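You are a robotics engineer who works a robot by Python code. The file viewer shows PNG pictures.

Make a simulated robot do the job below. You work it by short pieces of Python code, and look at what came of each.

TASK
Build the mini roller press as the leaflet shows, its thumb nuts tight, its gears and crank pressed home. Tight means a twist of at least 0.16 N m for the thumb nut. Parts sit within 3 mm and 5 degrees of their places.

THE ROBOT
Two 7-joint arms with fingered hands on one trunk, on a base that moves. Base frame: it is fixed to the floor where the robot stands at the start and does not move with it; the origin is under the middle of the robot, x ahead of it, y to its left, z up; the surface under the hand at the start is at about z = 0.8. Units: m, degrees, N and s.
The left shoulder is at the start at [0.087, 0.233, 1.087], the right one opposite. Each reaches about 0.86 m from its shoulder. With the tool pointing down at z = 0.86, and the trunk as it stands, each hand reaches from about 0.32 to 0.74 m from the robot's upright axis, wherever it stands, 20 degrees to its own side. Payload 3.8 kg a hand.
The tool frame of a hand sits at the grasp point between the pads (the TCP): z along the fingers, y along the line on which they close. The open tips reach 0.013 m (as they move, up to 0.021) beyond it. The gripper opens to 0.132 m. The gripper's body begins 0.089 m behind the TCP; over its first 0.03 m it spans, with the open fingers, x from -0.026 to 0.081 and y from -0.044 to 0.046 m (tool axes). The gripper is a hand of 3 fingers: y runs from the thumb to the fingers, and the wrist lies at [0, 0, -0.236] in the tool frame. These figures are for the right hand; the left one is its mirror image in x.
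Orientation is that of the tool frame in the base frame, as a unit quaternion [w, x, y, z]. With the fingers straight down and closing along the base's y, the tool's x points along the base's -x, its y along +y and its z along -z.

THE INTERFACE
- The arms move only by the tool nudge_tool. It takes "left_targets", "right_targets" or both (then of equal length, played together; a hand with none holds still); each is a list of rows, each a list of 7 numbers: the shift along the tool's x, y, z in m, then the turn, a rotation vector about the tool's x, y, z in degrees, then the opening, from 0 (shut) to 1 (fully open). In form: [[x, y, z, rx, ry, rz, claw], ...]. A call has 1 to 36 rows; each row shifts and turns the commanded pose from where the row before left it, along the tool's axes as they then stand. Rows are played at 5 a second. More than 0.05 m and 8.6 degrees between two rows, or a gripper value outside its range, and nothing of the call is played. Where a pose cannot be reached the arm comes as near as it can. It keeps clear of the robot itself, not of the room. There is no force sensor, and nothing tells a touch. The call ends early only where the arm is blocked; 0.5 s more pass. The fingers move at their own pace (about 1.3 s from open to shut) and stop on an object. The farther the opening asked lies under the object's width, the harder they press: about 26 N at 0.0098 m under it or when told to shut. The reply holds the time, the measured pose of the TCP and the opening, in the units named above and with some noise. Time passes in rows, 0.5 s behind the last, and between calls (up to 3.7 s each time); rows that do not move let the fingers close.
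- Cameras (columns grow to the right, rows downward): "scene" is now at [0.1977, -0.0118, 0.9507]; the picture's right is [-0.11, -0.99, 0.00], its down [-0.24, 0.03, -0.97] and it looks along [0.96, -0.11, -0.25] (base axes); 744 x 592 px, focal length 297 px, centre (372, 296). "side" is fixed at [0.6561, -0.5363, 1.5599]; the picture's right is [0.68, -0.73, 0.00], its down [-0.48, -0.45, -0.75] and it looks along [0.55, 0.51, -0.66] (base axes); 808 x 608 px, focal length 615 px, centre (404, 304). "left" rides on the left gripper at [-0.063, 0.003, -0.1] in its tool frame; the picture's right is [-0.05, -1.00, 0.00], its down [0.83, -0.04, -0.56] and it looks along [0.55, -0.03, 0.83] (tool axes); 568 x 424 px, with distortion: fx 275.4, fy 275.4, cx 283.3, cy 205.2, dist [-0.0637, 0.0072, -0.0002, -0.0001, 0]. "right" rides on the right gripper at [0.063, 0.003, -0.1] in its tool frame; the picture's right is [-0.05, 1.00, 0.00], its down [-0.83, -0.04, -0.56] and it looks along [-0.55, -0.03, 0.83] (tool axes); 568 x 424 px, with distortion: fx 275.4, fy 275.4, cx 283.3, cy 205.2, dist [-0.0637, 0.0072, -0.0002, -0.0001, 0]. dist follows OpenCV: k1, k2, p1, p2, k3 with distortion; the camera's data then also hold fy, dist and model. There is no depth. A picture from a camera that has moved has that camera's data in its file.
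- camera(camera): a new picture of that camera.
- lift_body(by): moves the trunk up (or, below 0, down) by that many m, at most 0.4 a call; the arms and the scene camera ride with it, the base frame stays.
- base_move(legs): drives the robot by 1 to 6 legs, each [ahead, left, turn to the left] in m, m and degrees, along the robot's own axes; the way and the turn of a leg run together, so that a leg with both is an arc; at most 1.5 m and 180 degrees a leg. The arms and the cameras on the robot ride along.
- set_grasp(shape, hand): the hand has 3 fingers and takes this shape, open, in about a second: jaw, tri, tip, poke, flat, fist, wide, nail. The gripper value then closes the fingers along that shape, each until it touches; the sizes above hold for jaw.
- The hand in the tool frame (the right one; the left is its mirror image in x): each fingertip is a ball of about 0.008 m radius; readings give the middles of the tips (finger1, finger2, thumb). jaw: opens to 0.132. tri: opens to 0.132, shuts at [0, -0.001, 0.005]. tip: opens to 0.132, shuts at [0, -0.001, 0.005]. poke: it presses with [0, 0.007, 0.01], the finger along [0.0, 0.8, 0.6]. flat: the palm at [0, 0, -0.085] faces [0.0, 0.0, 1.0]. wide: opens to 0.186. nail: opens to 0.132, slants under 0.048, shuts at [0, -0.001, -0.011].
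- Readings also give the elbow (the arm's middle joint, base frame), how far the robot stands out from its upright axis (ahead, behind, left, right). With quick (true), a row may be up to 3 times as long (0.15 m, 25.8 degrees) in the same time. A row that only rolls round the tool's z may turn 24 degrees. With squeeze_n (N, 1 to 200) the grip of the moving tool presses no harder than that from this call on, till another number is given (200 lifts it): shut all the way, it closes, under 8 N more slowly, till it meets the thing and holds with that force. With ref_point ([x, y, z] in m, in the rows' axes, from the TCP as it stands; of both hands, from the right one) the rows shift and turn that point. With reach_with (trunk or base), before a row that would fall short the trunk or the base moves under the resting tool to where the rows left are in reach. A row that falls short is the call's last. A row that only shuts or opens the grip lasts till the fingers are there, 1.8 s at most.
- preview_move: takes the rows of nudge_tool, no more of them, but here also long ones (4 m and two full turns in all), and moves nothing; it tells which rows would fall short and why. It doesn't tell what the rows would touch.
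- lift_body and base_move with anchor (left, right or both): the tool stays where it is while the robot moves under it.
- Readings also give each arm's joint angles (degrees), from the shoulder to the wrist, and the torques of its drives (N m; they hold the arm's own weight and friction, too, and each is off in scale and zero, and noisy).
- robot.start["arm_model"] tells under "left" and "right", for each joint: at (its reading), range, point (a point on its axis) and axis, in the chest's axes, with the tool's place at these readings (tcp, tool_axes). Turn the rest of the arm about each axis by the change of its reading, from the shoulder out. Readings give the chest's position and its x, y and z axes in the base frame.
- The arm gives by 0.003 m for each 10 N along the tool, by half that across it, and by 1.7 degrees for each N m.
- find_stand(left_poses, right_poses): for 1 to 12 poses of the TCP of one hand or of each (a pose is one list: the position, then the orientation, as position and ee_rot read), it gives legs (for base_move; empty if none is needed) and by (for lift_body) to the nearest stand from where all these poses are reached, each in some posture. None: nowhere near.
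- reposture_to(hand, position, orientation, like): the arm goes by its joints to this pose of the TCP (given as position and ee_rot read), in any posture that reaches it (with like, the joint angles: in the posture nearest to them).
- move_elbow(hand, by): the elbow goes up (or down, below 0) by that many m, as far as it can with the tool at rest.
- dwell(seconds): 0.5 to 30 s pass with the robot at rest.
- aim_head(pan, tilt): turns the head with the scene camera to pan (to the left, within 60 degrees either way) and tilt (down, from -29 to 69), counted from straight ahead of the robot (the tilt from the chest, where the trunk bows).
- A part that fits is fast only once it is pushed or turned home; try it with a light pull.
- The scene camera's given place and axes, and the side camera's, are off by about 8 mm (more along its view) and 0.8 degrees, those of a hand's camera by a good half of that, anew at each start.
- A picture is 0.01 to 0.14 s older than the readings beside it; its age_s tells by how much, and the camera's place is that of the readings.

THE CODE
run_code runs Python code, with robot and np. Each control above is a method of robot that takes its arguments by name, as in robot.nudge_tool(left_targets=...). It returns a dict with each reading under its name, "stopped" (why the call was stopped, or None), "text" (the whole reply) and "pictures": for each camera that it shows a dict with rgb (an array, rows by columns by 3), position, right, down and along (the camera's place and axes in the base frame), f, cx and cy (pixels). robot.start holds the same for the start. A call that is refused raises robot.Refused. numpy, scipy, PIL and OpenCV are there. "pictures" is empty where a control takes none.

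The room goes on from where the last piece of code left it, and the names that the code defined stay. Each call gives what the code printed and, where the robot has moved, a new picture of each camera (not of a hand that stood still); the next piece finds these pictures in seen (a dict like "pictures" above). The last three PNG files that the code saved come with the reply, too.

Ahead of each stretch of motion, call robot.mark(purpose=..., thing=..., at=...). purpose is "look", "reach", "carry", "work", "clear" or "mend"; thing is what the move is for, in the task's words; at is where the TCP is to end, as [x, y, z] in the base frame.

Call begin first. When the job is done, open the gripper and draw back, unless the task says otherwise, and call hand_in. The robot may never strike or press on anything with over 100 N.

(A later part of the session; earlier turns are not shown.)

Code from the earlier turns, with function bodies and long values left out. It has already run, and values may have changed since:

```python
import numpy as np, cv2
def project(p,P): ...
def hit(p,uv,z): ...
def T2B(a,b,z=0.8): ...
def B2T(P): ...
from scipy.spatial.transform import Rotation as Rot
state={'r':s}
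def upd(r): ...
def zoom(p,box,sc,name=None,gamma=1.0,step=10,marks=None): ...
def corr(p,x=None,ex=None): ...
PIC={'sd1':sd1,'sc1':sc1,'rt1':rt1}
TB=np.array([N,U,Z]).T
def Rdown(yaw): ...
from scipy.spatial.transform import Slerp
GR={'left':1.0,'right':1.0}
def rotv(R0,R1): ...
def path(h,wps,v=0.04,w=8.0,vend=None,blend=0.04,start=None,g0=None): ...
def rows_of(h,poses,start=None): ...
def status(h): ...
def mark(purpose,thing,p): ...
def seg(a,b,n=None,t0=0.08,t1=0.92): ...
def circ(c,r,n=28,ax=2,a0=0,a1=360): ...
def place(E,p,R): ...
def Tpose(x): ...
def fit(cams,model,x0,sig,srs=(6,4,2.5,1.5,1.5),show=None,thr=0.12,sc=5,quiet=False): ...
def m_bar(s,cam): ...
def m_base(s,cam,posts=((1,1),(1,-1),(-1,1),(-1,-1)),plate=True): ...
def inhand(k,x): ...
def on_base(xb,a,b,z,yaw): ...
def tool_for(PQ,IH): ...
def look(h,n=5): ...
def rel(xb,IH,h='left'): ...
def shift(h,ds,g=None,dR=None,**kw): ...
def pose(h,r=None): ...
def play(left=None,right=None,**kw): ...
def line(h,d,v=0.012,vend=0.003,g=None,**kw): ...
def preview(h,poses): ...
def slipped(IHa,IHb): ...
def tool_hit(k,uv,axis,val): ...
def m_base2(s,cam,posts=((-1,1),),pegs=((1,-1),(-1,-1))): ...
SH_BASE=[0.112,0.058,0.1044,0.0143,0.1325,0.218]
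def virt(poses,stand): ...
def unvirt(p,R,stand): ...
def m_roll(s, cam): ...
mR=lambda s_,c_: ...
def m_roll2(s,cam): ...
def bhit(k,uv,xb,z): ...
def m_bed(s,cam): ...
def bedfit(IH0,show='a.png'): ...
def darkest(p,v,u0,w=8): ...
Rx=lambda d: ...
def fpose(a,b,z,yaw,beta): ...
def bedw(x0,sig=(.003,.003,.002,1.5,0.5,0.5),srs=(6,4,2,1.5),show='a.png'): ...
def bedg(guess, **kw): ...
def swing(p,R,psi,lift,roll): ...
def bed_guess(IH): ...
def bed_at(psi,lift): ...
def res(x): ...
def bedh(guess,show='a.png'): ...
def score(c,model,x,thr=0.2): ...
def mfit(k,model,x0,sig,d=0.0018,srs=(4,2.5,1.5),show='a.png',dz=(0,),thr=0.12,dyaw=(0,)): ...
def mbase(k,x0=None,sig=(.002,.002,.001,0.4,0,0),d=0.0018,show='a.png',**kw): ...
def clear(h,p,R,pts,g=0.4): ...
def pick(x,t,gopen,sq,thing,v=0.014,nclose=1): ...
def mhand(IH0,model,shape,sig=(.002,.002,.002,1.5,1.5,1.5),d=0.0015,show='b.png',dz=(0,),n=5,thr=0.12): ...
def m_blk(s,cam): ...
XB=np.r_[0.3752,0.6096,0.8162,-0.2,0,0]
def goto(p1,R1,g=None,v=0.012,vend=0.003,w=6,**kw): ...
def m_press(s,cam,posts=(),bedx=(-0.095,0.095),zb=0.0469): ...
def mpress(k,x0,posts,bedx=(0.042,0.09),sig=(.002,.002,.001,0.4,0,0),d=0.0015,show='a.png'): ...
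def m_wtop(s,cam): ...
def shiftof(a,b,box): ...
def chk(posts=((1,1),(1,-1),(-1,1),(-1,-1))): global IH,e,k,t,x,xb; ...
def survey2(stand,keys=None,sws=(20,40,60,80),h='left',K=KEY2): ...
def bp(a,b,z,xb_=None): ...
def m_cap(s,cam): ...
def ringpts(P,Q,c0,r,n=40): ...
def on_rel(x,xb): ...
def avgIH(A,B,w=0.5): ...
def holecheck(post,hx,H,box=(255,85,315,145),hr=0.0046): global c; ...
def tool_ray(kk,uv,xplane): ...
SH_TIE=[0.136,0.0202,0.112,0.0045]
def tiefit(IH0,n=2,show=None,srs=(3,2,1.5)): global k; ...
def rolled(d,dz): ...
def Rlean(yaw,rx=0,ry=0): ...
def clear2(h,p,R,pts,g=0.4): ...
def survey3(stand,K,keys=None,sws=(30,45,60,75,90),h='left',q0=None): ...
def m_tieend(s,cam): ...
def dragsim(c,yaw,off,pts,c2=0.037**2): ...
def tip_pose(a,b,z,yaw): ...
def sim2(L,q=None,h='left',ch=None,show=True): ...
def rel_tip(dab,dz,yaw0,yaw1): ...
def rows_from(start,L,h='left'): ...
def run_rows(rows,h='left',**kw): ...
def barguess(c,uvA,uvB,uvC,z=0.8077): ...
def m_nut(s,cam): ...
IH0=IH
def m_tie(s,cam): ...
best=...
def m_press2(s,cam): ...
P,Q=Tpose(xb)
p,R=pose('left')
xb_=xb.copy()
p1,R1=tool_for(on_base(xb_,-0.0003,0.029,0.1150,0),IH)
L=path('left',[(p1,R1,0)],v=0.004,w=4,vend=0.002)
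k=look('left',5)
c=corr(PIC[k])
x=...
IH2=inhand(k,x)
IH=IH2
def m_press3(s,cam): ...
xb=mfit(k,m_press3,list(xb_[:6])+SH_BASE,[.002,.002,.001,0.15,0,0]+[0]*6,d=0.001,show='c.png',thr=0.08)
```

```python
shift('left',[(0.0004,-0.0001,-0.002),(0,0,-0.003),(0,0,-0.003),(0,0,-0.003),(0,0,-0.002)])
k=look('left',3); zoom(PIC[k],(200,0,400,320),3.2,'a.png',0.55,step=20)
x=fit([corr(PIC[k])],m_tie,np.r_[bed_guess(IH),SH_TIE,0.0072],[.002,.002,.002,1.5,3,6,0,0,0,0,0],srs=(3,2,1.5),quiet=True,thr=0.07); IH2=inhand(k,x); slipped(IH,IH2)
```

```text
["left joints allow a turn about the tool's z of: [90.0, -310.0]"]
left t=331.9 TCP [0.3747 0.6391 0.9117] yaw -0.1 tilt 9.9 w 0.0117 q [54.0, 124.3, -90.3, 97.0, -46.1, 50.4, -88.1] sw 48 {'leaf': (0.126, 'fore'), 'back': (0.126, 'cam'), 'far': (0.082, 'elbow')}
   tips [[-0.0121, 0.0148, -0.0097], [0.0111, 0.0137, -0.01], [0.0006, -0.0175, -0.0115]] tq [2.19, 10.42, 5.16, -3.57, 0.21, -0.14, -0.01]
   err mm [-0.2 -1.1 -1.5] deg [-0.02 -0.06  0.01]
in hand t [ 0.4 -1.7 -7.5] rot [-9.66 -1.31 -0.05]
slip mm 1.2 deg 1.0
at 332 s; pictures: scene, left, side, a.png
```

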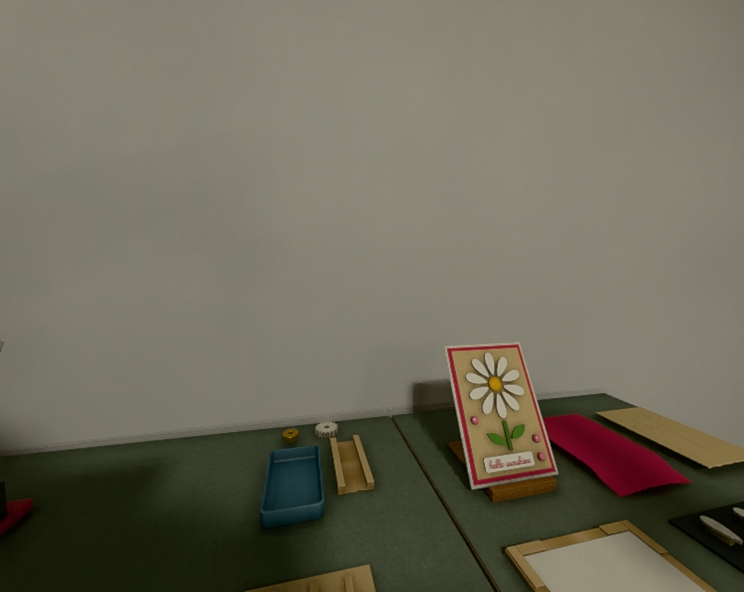

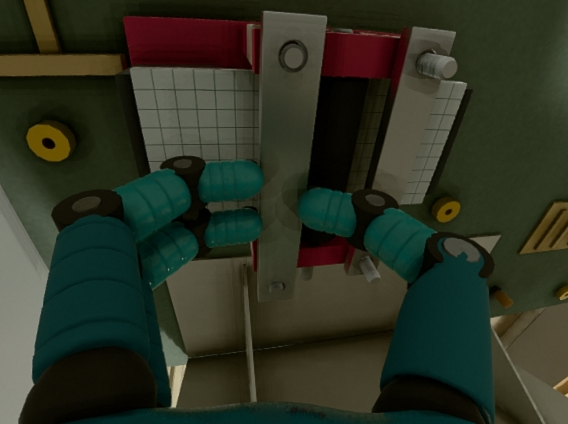

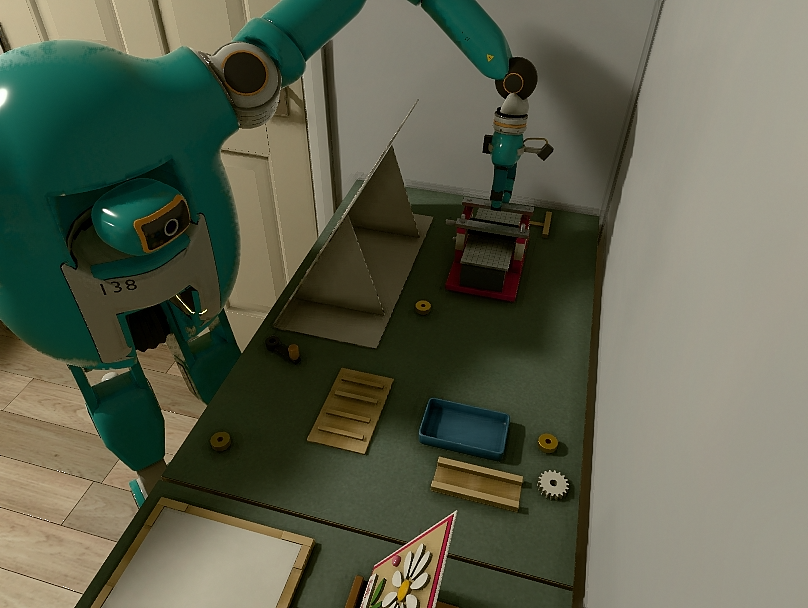

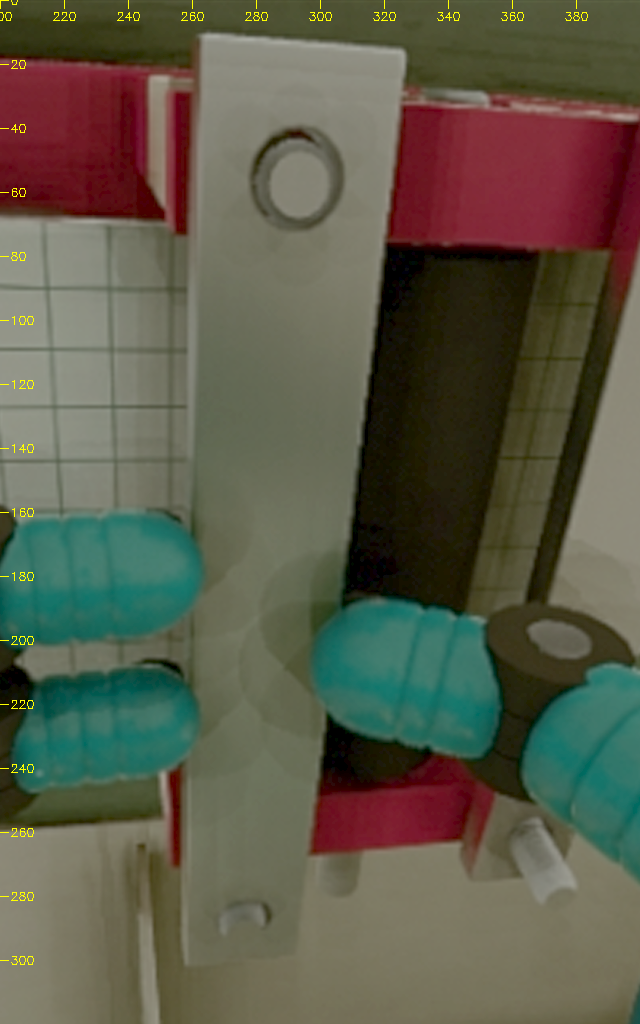

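```python
p,R=pose('left'); pe=p+[0,0,-0.012]
L=path('left',[(pe,R,0)],v=0.005,vend=0.003)
up=[(pe,R,0.22)]+path('left',[(pe+[0,0,0.03],Slerp([0,1],Rot.from_matrix([R,Rdown(0)]))(0.4).as_matrix(),0.3),(T2B(0.378,0.645,0.965),Rdown(10),0.6)],v=0.022,w=6,start=(pe,R),g0=0.22)
sim2(L+up); play(left=L); mark('clear','second steel tie bar',up[-1][0]); play(left=up)
r=upd(robot.set_grasp(shape='jaw',hand='left')); GR['left']=1.0
k=look('left',5)
def m_posts4(s,cam): return m_base(s,cam,posts=((1,1),(1,-1),(-1,1),(-1,-1)),plate=False)
xb=mpress(k,XB,posts=((1,1),(1,-1),(-1,1),(-1,-1)),bedx=(0.05,0.09),d=0.0015,show='b.png')
c=corr(PIC[k]); mk=np.vstack([project(c,place(m_bar(SH_TIE,None),*on_base(xb,0,sb*0.029,0.0882,0))[:,:3]) for sb in(1,-1)])
zoom(PIC[k],(200,0,480,260),3.8,'a.png',0.6,marks=mk)
for rows in([[0.01,0.01,0.01,0,0,20,0.5]],[[0.01,0.01,0.01,1,0,20,0.5]]):
    try: print(robot.preview_move(left_targets=rows)['text'][:200])
    except Exception as ex: print('ERR',ex)
```

```text
11 rows q [ 51. 128. -78. 101. -59.  60. -64.] sw 42 maxdq 6 {'leaf': (0.13, 'fore', 3), 'back': (0.125, 'cam', 8), 'far': (0.105, 'elbow', 0)}
["left joints allow a turn about the tool's z of: [90.0, -320.0]"]
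left t=333.0 TCP [0.3758 0.639  0.8997] yaw -0.0 tilt 9.8 w 0.0116 q [53.5, 123.1, -91.4, 96.6, -45.7, 48.7, -88.7] sw 49 {'leaf': (0.119, 'fore'), 'back': (0.125, 'cam'), 'far': (0.082, 'elbow')}
   tips [[-0.0121, 0.0148, -0.0097], [0.0111, 0.0137, -0.01], [0.0006, -0.0175, -0.0115]] tq [2.19, 10.5, 5.16, -3.14, 0.08, -0.13, 0.04]
   err mm [-0.3  0.6 -1.1] deg [-0.   -0.25 -0.18]
["left joints allow a turn about the tool's z of: [110.0, -270.0]"]
left t=334.9 TCP [0.3765 0.6453 0.9647] yaw 10.4 tilt 0.3 w 0.0936 q [49.5, 128.8, -77.1, 101.0, -58.1, 58.8, -64.8] sw 43 {'leaf': (0.145, 'hand'), 'back': (0.125, 'cam'), 'far': (0.087, 'elbow')}
   tips [[-0.0123, 0.0469, 0.0047], [0.0119, 0.047, 0.0044], [0.0002, -0.0477, 0.0038]] tq [2.19, 9.83, 4.95, -3.64, 0.02, -0.09, -0.04]
   err mm [-1.5  0.3 -0.3] deg [ 0.15 -0.2  -0.44]
fit [0.3751, 0.6099, 0.8176, -0.5226, 0.0, 0.0, 0.112, 0.058, 0.1044, 0.0143, 0.1325, 0.218] 
  sd [0.0001, 0.0001, 0.0001, 0.0406, 0.0, 0.0, 0.0, 0.0, 0.0, 0.0, 0.0, 0.0] n 152 / 156 med|e| 0.32
every row is in reach
left fingertips at the last pose, as now bent (base frame): [[1.609, 0.039, 0.949], [1.602, 0.062, 0.949], [1.465, 0.006, 0.95]]
every row is in reach
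left fingertips at the last pose, as now bent (base frame): [[1.609, 0.039, 0.948], [1.601, 0.062, 0.947], [1.465, 0.006, 0.951]]
at 336 s; pictures: scene, left, side, b.png, a.png
```

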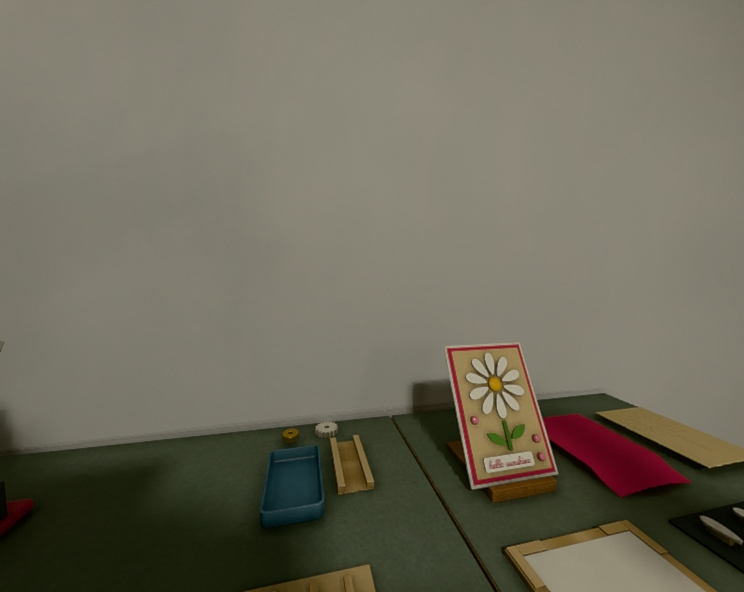

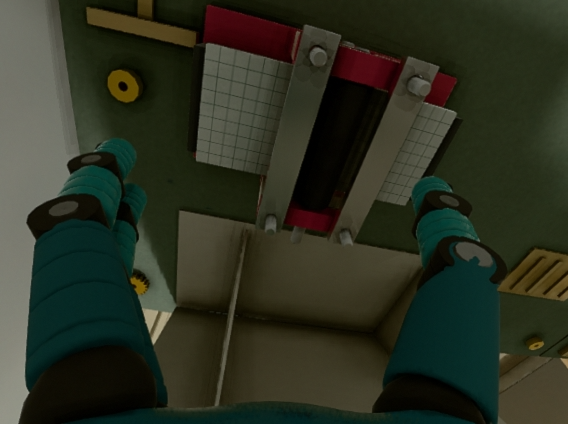

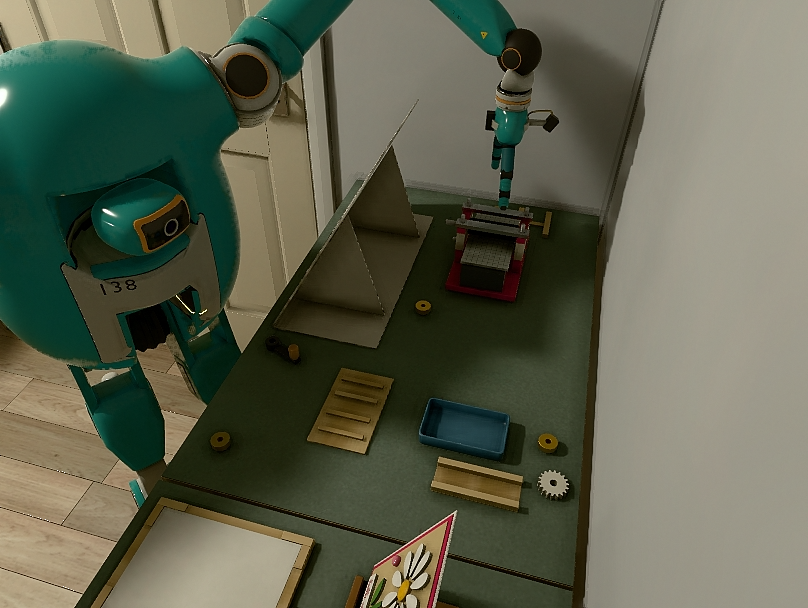

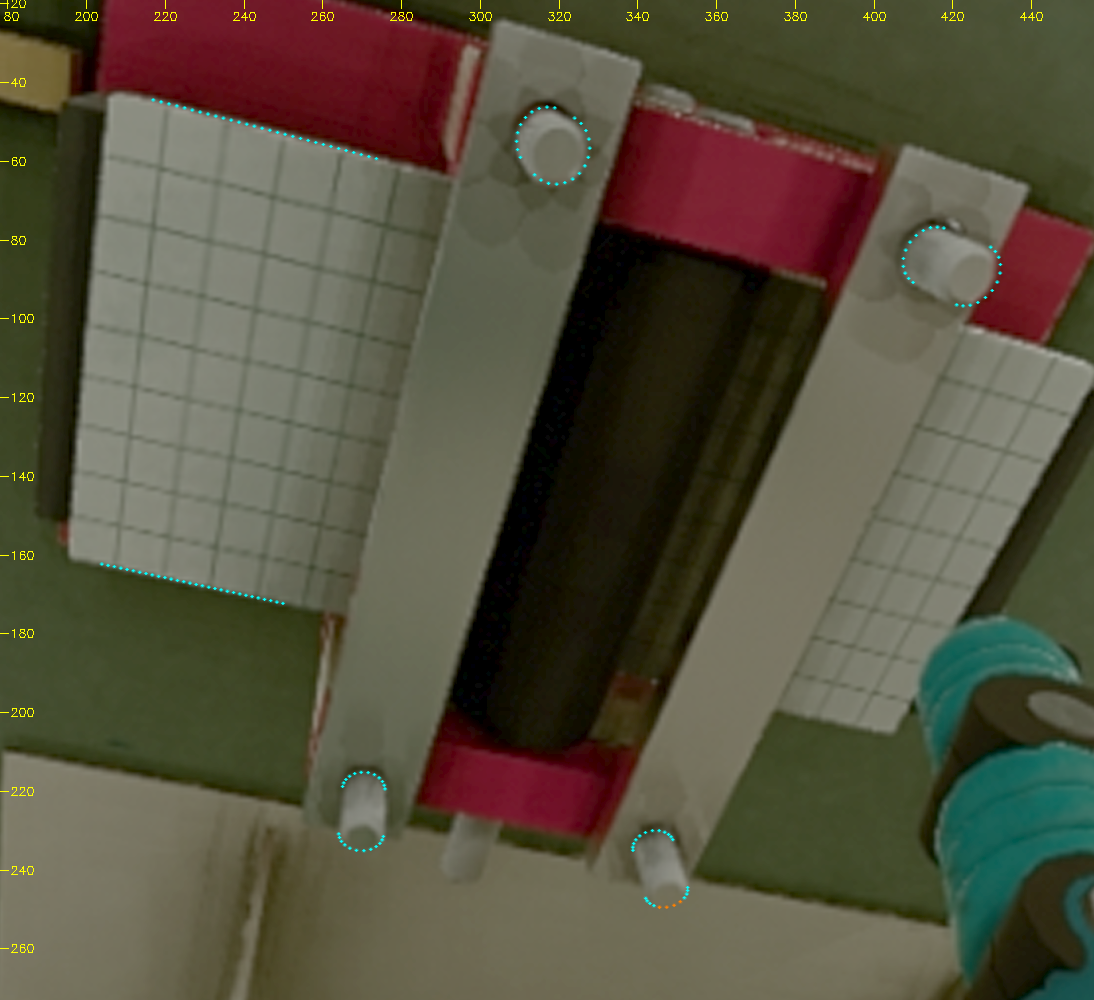

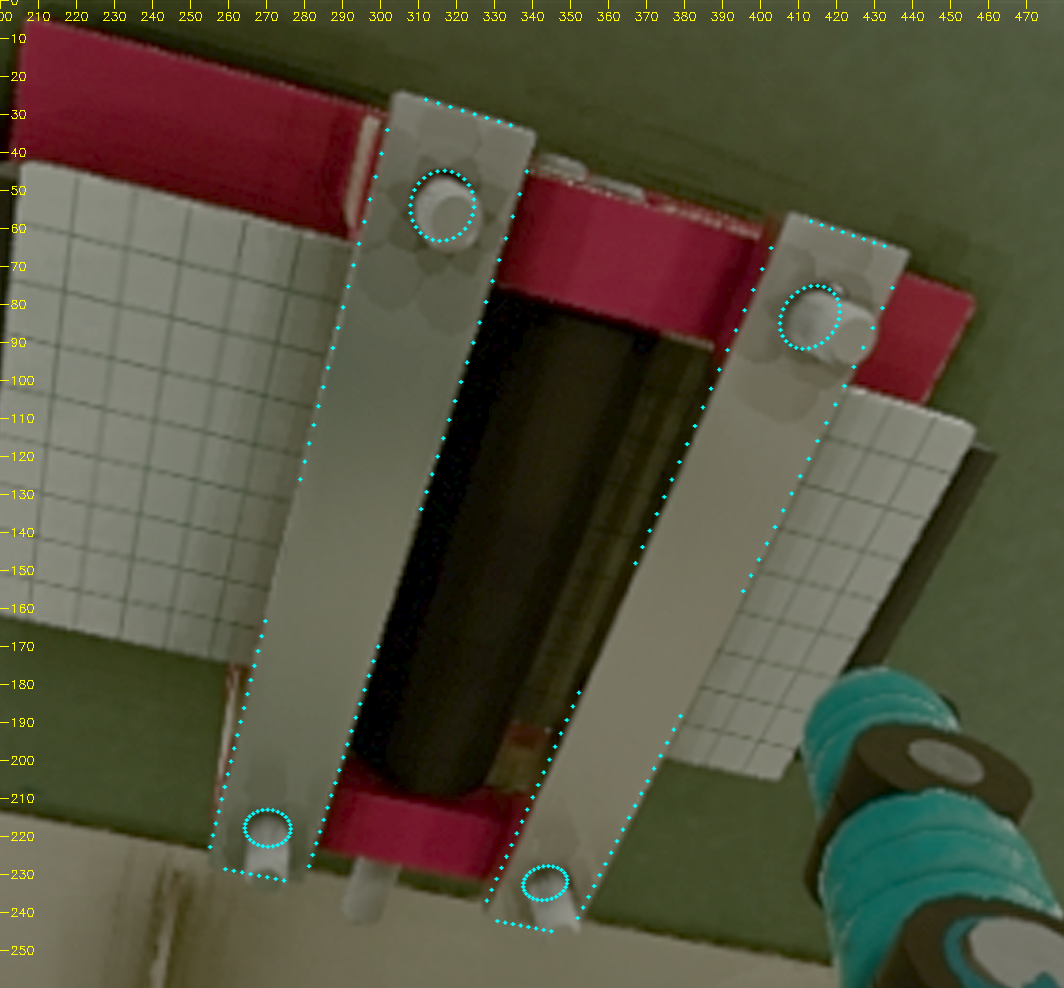

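```python
XB=XB.copy(); XB[3]=-0.42
def yaw_of(R): Rt=TB.T@R; return float(np.degrees(np.arctan2(-Rt[0,1],Rt[1,1])))
def vpath(wps,v=0.04,w=22,vend=0.005,blend=0.04,h='left',start=None,g0=None):
    """wps: (p, dyaw total from start, g); tool stays as upright as it is; returns absolute poses"""
    p0,R0=start or pose(h); k_=w/8.0
    K=[(p,R0@Rot.from_euler('z',-dy/ (k_*4),degrees=True).as_matrix(),g) for p,dy,g in wps]
    L=path(h,K,v=v,w=2.0,vend=vend,blend=blend,start=(p0,R0),g0=g0); out=[]
    for p,R,g in L:
        a=np.degrees(rotv(R0,R))[2]*k_*4; out.append((p,R0@Rot.from_euler('z',a,degrees=True).as_matrix(),g))
    return out
p,R=pose('left'); y0=yaw_of(R); N4=np.array([0.3642,0.7867])
L=vpath([(T2B(0.372,0.70,0.955),130-y0,0.4),(T2B(N4[0],N4[1]-0.005,0.89),220-y0,0.29),(T2B(*N4,0.848),220-y0,0.29)],v=0.03,w=20)
q=sim2(L)
for p_,R_,g_ in L: print(B2T(p_).round(3),round(yaw_of(R_)),round(g_,2))
print(np.round(rows_of('left',L),3)[:3]); preview('left',L+[(T2B(*N4,0.815),L[-1][1],0.29)])
```

```text
14 rows q [ 18. 116. -81.  78. -26.  42. 105.] sw 73 maxdq 17 {'leaf': (0.103, 'cam', 8), 'back': (0.13, 'cam', 0), 'far': (0.023, 'palm', 13)}
[0.377 0.651 0.964] 21 0.95
[0.376 0.659 0.963] 38 0.86
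[0.375 0.668 0.961] 58 0.76
[0.374 0.677 0.959] 78 0.66
[0.373 0.685 0.958] 98 0.56
[0.372 0.695 0.955] 117 0.46
[0.371 0.708 0.948] 137 0.39
[0.37  0.725 0.935] 157 0.37
[0.368 0.743 0.921] 177 0.34
[0.366 0.761 0.907] -163 0.32
[0.365 0.777 0.891] -144 0.29
[0.364 0.784 0.872] -140 0.29
[0.364 0.786 0.856] -140 0.29
[0.364 0.787 0.848] -140 0.29
[[ -0.      0.005   0.001   0.     -0.    -10.463   0.948]
 [ -0.002   0.008   0.001   0.     -0.    -17.301   0.861]
 [ -0.005   0.008   0.002   0.      0.    -19.863   0.762]]
preview: every row is in reach
at 336 s; pictures: scene, side
```

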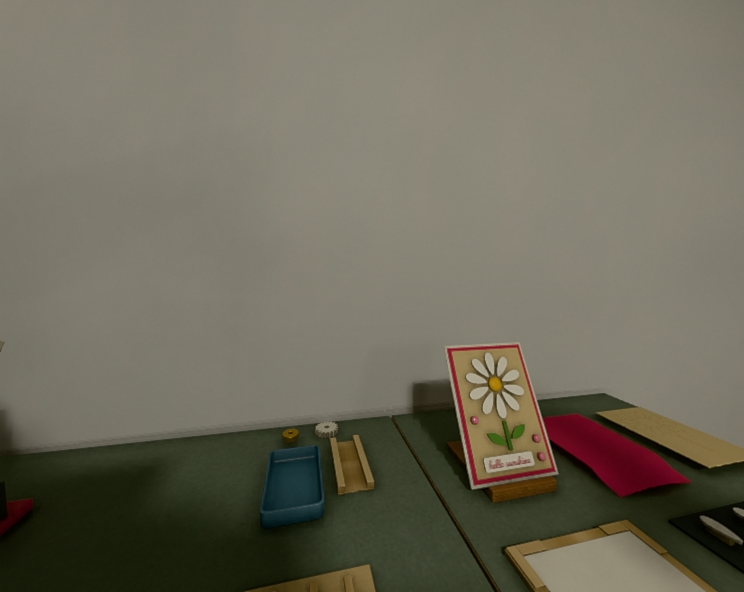

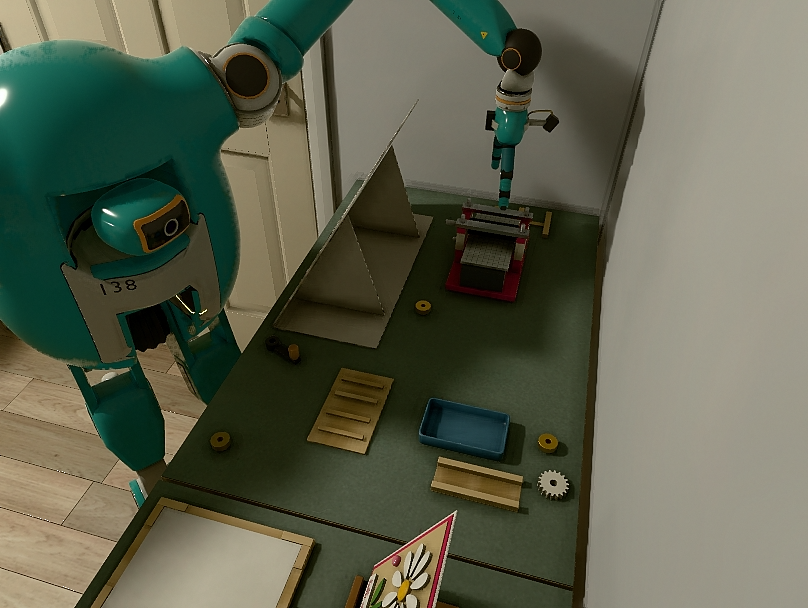

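```python
SH_NUT=[0.0141,0.0042,0.0132]
mark('reach','brass thumb nut',T2B(*N4,0.8155))
try:
    play(left=L,squeeze_n=20); FAST=True
except robot.Refused as ex:
    print('refused',ex); FAST=False
if FAST:
    k=look('left',5)
    xn=mfit(k,m_nut,[N4[0],N4[1],0.8137,-5.6,0,0]+SH_NUT,[.003,.003,0.002,10,0,0,0,0,0],d=0.002,show='b.png'); inhand(k,xn)
```

```text
refused row 1 steps farther than a row can; nothing moved
at 336 s; pictures: scene, side
```

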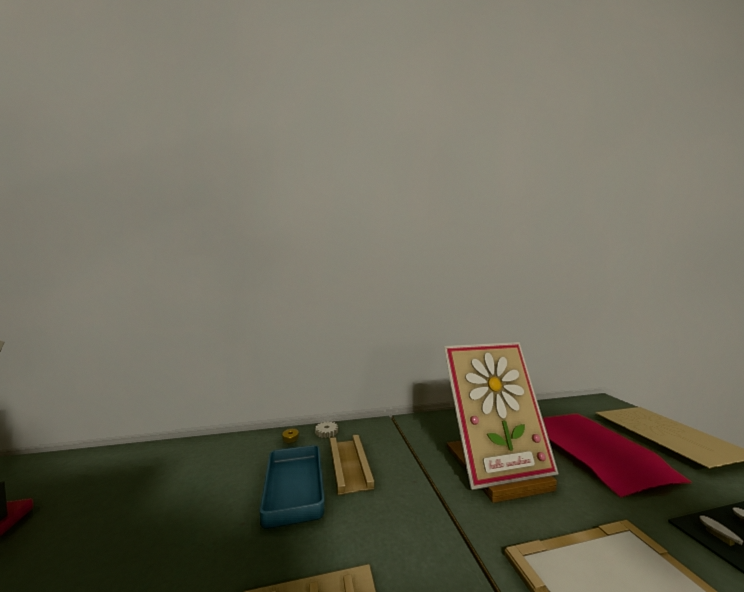

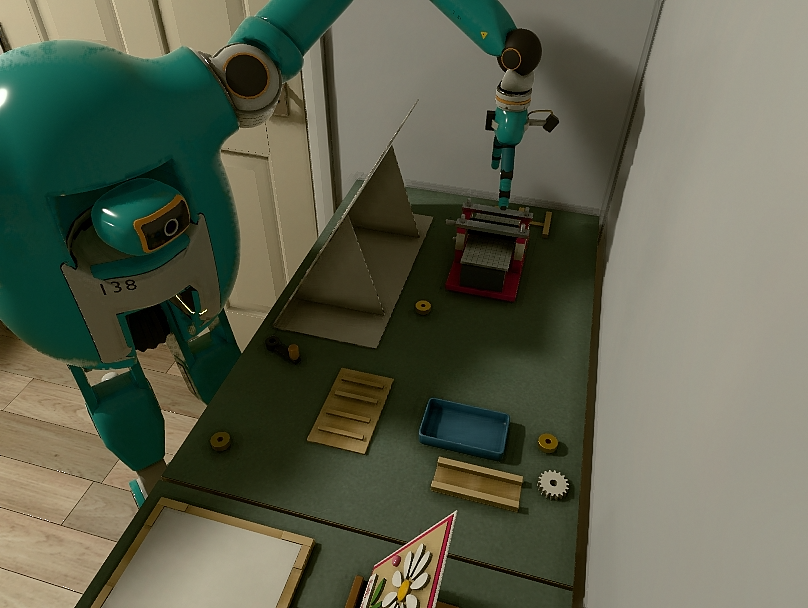

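```python
L=vpath([(T2B(0.372,0.70,0.955),130-y0,0.4),(T2B(N4[0],N4[1]-0.006,0.89),220-y0,0.29),(T2B(*N4,0.848),220-y0,0.29)],v=0.026,w=16)
sim2(L); play(left=L,squeeze_n=20,quick=True)
k=look('left',5)
xn=mfit(k,m_nut,[N4[0],N4[1],0.8137,-5.6,0,0]+SH_NUT,[.003,.003,0.002,10,0,0,0,0,0],d=0.002,show='b.png'); inhand(k,xn)
```

```text
17 rows q [ 18. 116. -80.  78. -26.  42. 105.] sw 73 maxdq 14 {'leaf': (0.103, 'cam', 10), 'back': (0.129, 'cam', 0), 'far': (0.023, 'palm', 16)}
["left joints allow a turn about the tool's z of: [280.0, -70.0]"]
left t=339.7 TCP [0.3633 0.7861 0.8478] yaw -139.9 tilt 0.1 w 0.037 q [16.6, 115.8, -79.0, 78.2, -26.0, 41.4, 105.7] sw 73 {'leaf': (0.093, 'fore'), 'back': (0.177, 'fing'), 'far': (0.014, 'fing')}
   tips [[-0.0126, 0.0275, 0.006], [0.0124, 0.0269, 0.006], [0.0001, -0.0282, 0.0047]] tq [1.26, 15.46, 1.83, -4.25, -0.08, -0.13, 0.03]
   err mm [-0.9 -0.6 -0.2] deg [ 0.06  0.08 -0.07]
fit [0.3648, 0.7863, 0.8141, -5.8304, 0.0, 0.0, 0.0141, 0.0042, 0.0132] 
  sd [0.0001, 0.0001, 0.0003, 1.054, 0.0, 0.0, 0.0, 0.0, 0.0] n 68 / 68 med|e| 0.09
in hand t [-0.3 -1.1 33.7] rot [ 0.1  -0.18  0.85]
at 340 s; pictures: scene, left, side, b.png
```

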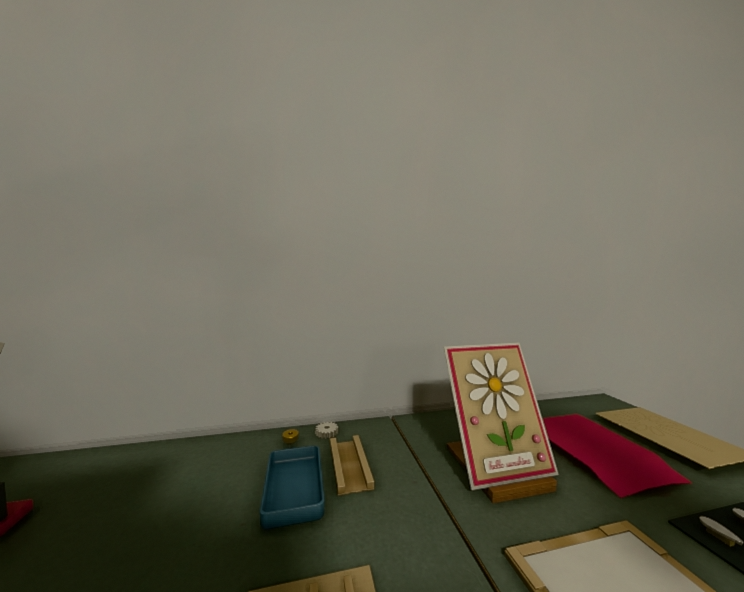

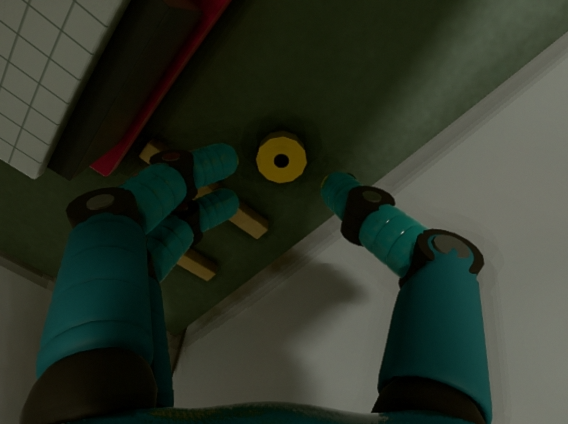

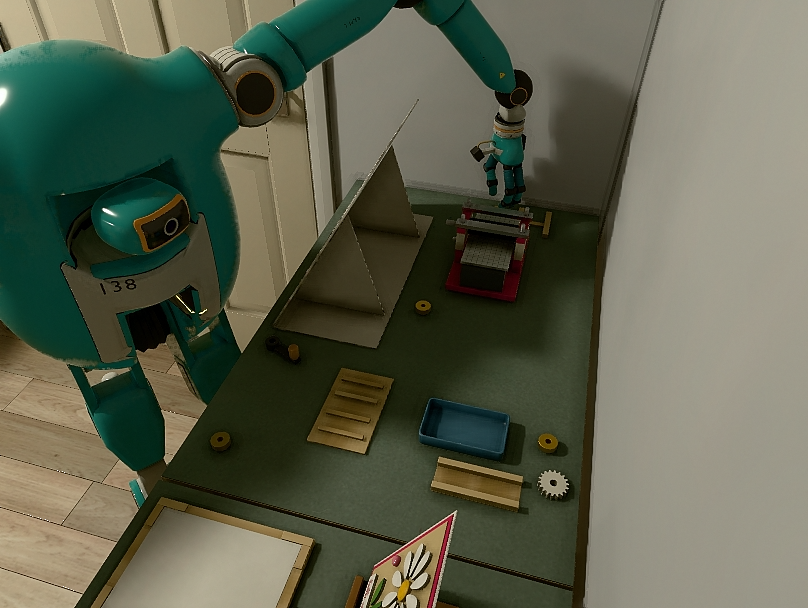

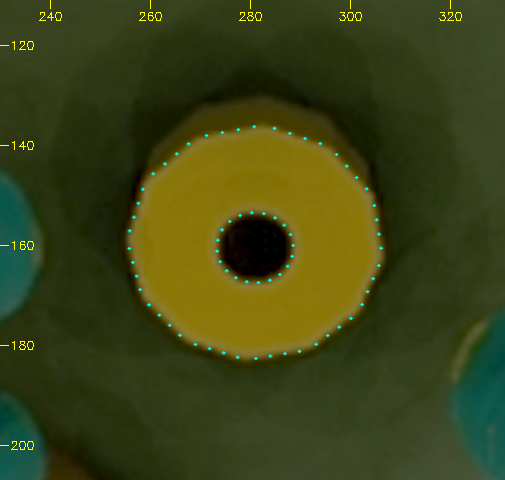

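```python
c=corr(PIC[k]); print('H frame',[B2T(hit(c,np.array(u),0.8115)).round(3) for u in((140,153),(258,238),(268,229))])
def nut_pick(xn,yaw,thing,tz=0.0018,g=0.29,sq=20):
    P=T2B(*xn[:3]); R1=Rdown(yaw); p1=P-R1@np.array([0,0.0,tz])
    L=path('left',[(p1,R1,g)],v=0.013,w=6,vend=0.003); mark('reach',thing,p1)
    play(left=L,squeeze_n=sq)
    upd(robot.nudge_tool(left_targets=[[0,0,0,0,0,0,0]]*3,squeeze_n=sq)); GR['left']=0; status('left')
def nut_inhand(IH0,show='b.png',d=0.0015):
    global k
    k=look('left',5); x=mfit(k,m_nut,np.r_[bed_guess(IH0),SH_NUT],[.002,.002,0.002,8,2,2,0,0,0],d=d,dyaw=(0,-8,8),show=show); return inhand(k,x)
nut_pick(xn,234,'brass thumb nut')
mark('carry','brass thumb nut',T2B(0.431,0.6386,0.93))
line('left',(0,-0.004,0.03),v=0.014,vend=0.01)
IH=nut_inhand((np.array([0,0.001,0.0018]),np.diag([-1.,1,-1])))
```

```text
H frame [array([0.416, 0.726, 0.812]), array([0.418, 0.815, 0.812]), array([0.407, 0.815, 0.812])]
["left joints allow a turn about the tool's z of: [290.0, -50.0]"]
left t=341.2 TCP [0.3622 0.7866 0.8164] yaw -126.0 tilt 0.2 w 0.037 q [15.2, 111.4, -78.3, 75.8, -26.9, 39.5, 119.9] sw 73 {'leaf': (0.075, 'fore'), 'back': (0.171, 'fing'), 'far': (0.02, 'hand')}
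   tips [[-0.0126, 0.0275, 0.006], [0.0124, 0.0269, 0.006], [0.0001, -0.0282, 0.0047]] tq [1.37, 15.84, 1.99, -4.1, 0.08, 0.06, 0.04]
   err mm [-2.6  0.3  0.5] deg [-0.12 -0.11  0.03]
left t=342.7 TCP [0.3621 0.7866 0.8164] yaw -126.0 tilt 0.2 w 0.0176 q [15.2, 111.4, -78.3, 75.9, -26.8, 39.5, 119.9] sw 73 {'leaf': (0.075, 'fore'), 'back': (0.173, 'fing'), 'far': (0.02, 'hand')}
   tips [[-0.0115, 0.0158, 0.005], [0.0121, 0.0158, 0.0051], [0.0, -0.0193, 0.0045]] tq [1.68, 15.43, 1.99, -4.47, 0.01, -0.04, 0.01]
["left joints allow a turn about the tool's z of: [290.0, -50.0]"]
left t=343.9 TCP [0.3619 0.7824 0.8469] yaw -126.0 tilt 0.2 w 0.0176 q [15.3, 115.9, -77.6, 79.0, -26.4, 41.0, 120.3] sw 73 {'leaf': (0.092, 'fore'), 'back': (0.174, 'fing'), 'far': (0.024, 'hand')}
   tips [[-0.0113, 0.0151, 0.005], [0.0121, 0.0158, 0.0051], [0.0, -0.0193, 0.0045]] tq [1.78, 15.05, 1.84, -4.84, 0.09, 0.05, -0.04]
   err mm [-0.1 -0.2  0.5] deg [-0.  0.  0.]
fit [0.3655, 0.7824, 0.8444, -122.961, 0.0786, -0.8992, 0.0141, 0.0042, 0.0132] 
  sd [0.0002, 0.0003, 0.0005, 1.2058, 0.6864, 0.7964, 0.0, 0.0, 0.0] n 47 / 68 med|e| 0.05
in hand t [0.5 1.  2.2] rot [ 0.89 -0.01 -3.1 ]
at 344 s; pictures: scene, left, side, b.png
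```

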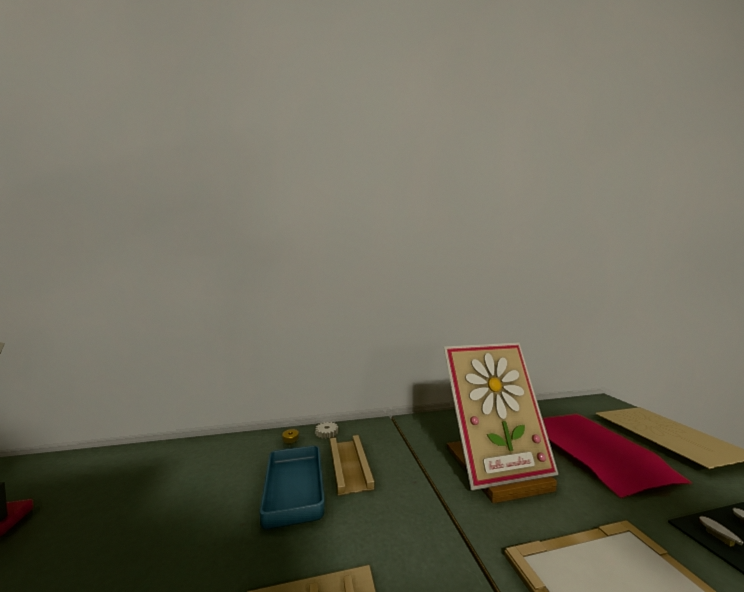

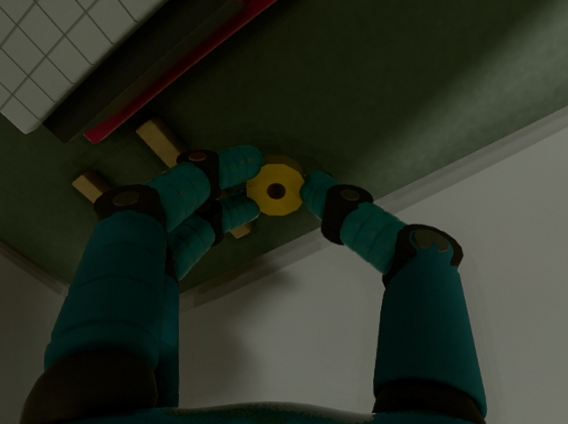

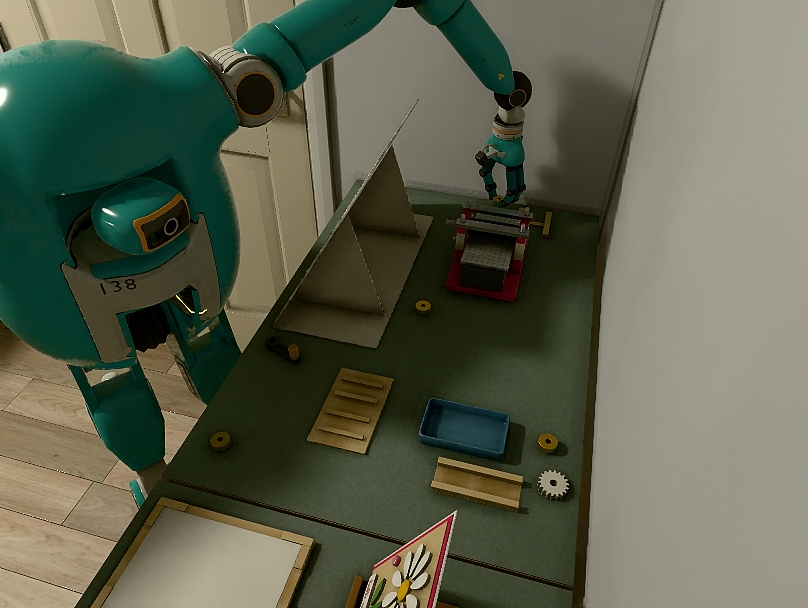

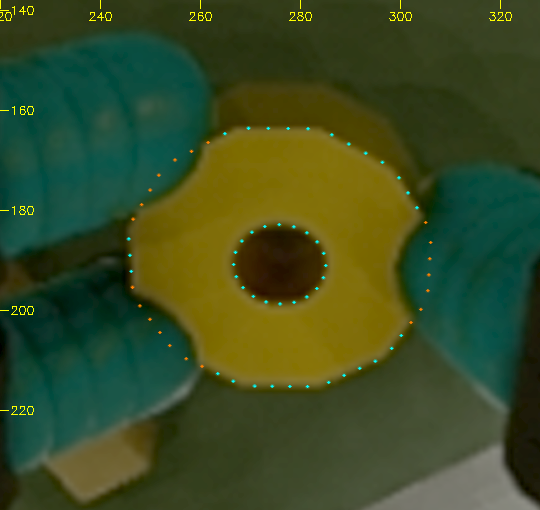

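```python
IH=(np.array([0.0002,0.0010,0.0017]),np.diag([-1.,1,-1]))
def over_post(xb,post,ztop,R,IH):
    P,Q=on_base(xb,post[0]*0.056,post[1]*0.029,ztop,0); return P-R@IH[0]
post=(1,1); Rn=Rdown(234); ph=over_post(XB,post,0.1256,Rn,IH)
L=path('left',[(T2B(0.385,0.76,0.935),Rn,0),(ph+TB@[-0.008,0.02,0.006],Rn,0),(ph,Rn,0)],v=0.035,vend=0.004,blend=0.04); sim2(L)
play(left=L)
k=look('left',6); zoom(PIC[k],(0,0,568,424),2.4,'a.png',0.55,step=20,marks=[project(corr(PIC[k]),bp(sa*0.056,sb*0.029,z)[None])[0] for sa in(1,-1) for sb in(1,-1) for z in(0.1044,0.0882)])
```

```text
9 rows q [ 13. 121. -45.  87. -50.  57. 154.] sw 50 maxdq 7 {'leaf': (0.113, 'fore', 0), 'back': (0.113, 'palm', 8), 'far': (0.03, 'brk', 0)}
["left joints allow a turn about the tool's z of: [330.0, -20.0]"]
left t=346.0 TCP [0.4298 0.639  0.9431] yaw -125.9 tilt 0.3 w 0.0176 q [17.4, 120.7, -49.0, 87.5, -50.9, 58.0, 154.7] sw 49 {'leaf': (0.154, 'upper'), 'back': (0.105, 'fing'), 'far': (0.111, 'elbow')}
   tips [[-0.0113, 0.0151, 0.005], [0.0121, 0.0158, 0.0051], [0.0, -0.0193, 0.0045]] tq [3.85, 13.8, 4.66, -3.93, 0.05, -0.15, -0.01]
   err mm [-0.7  0.4 -0.4] deg [-0.03 -0.34 -0.08]
at 346 s; pictures: scene, left, side, a.png
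```

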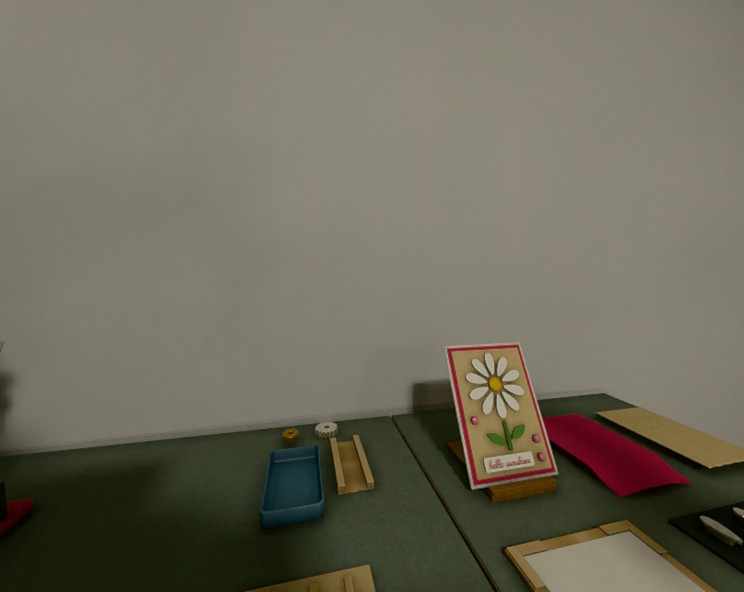

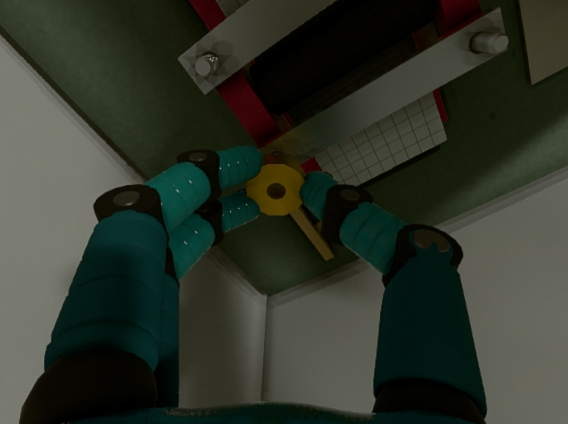

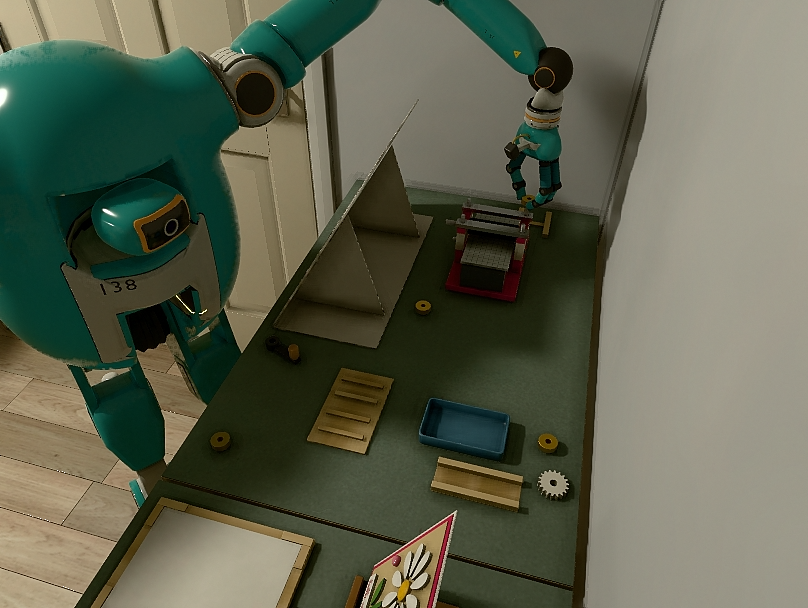

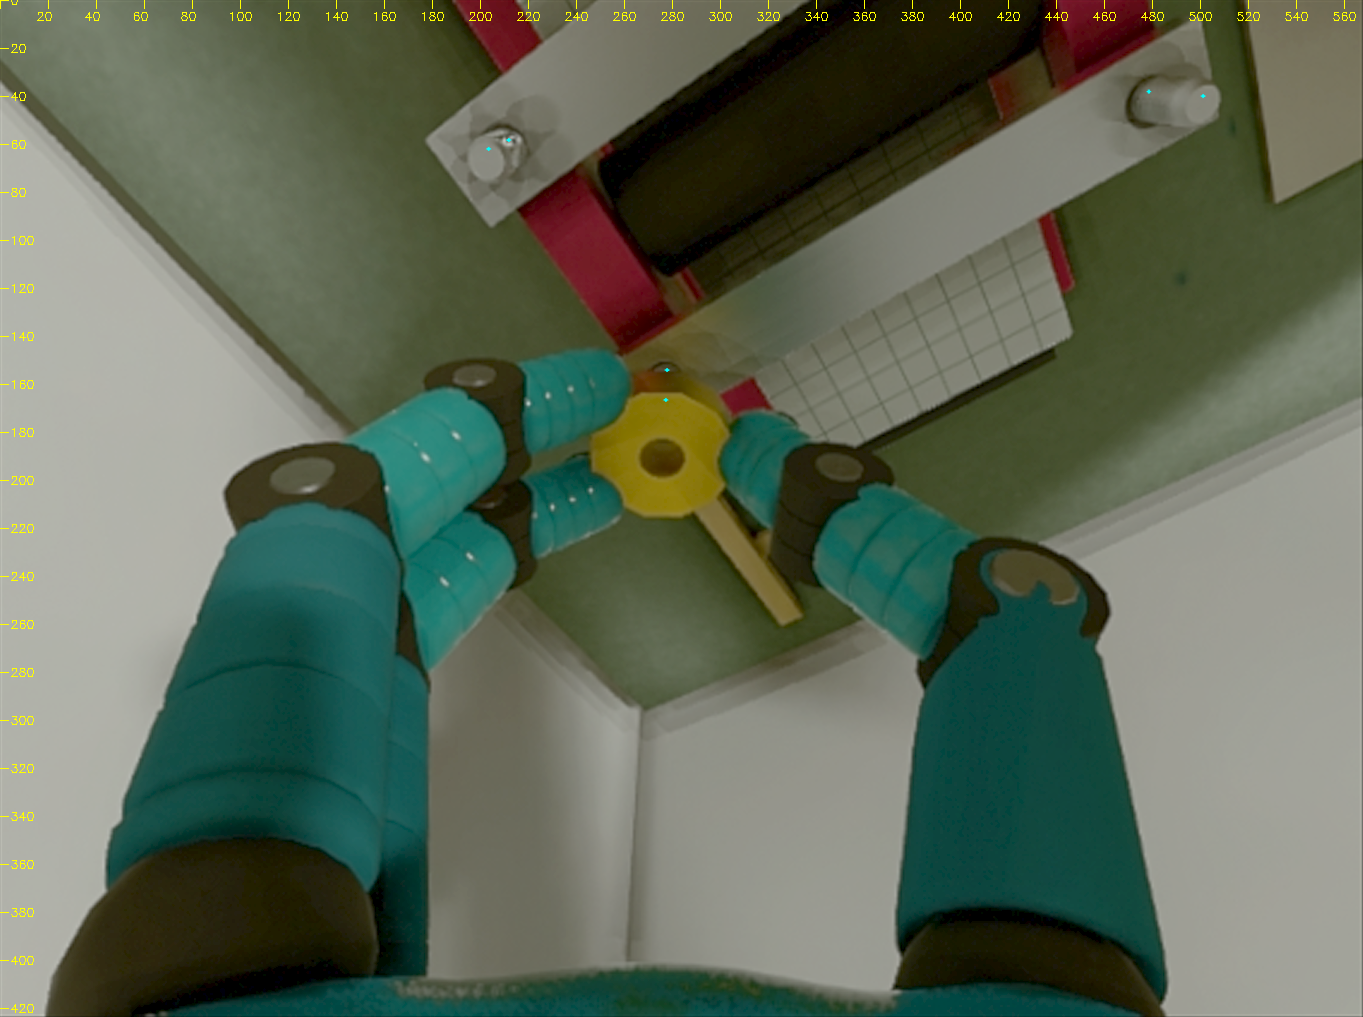

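```python
import inspect
status('left')
xb1=mpress(k,XB,((1,-1),(-1,1)),show='a.png')
print(xb1)
rel(xb1,IH); rel(XB,IH)
zoom(PIC[k],(0,0,568,424),2,'c.png')
```

```text
left t=346.0 TCP [0.4318 0.6402 0.9437] yaw -125.9 tilt 0.3 w 0.0176 q [17.4, 120.7, -49.0, 87.5, -50.9, 58.0, 154.7] sw 49 {'leaf': (0.154, 'upper'), 'back': (0.104, 'fing'), 'far': (0.111, 'elbow')}
   tips [[-0.0113, 0.0151, 0.005], [0.0121, 0.0158, 0.0051], [0.0, -0.0193, 0.0045]] tq [3.85, 13.8, 4.66, -3.93, 0.05, -0.15, -0.01]
fit [0.3762, 0.611, 0.8171, -0.3038, 0.0, 0.0, 0.112, 0.058, 0.1044, 0.0143, 0.1325, 0.218] 
  sd [0.0, 0.0001, 0.0001, 0.0386, 0.0, 0.0, 0.0, 0.0, 0.0, 0.0, 0.0, 0.0] n 78 / 108 med|e| 0.24
[ 0.37620561  0.61097471  0.81712511 -0.30379489  0.          0.
  0.112       0.058       0.1044      0.0143      0.1325      0.218     ]
part on base mm [ 56.38  29.07 124.89] yaw,pitch,roll [-125.64   -0.26    0.05]
part on base mm [ 57.31  30.57 125.82] yaw,pitch,roll [-125.53   -0.26    0.05]
at 346 s; pictures: a.png, c.png
```

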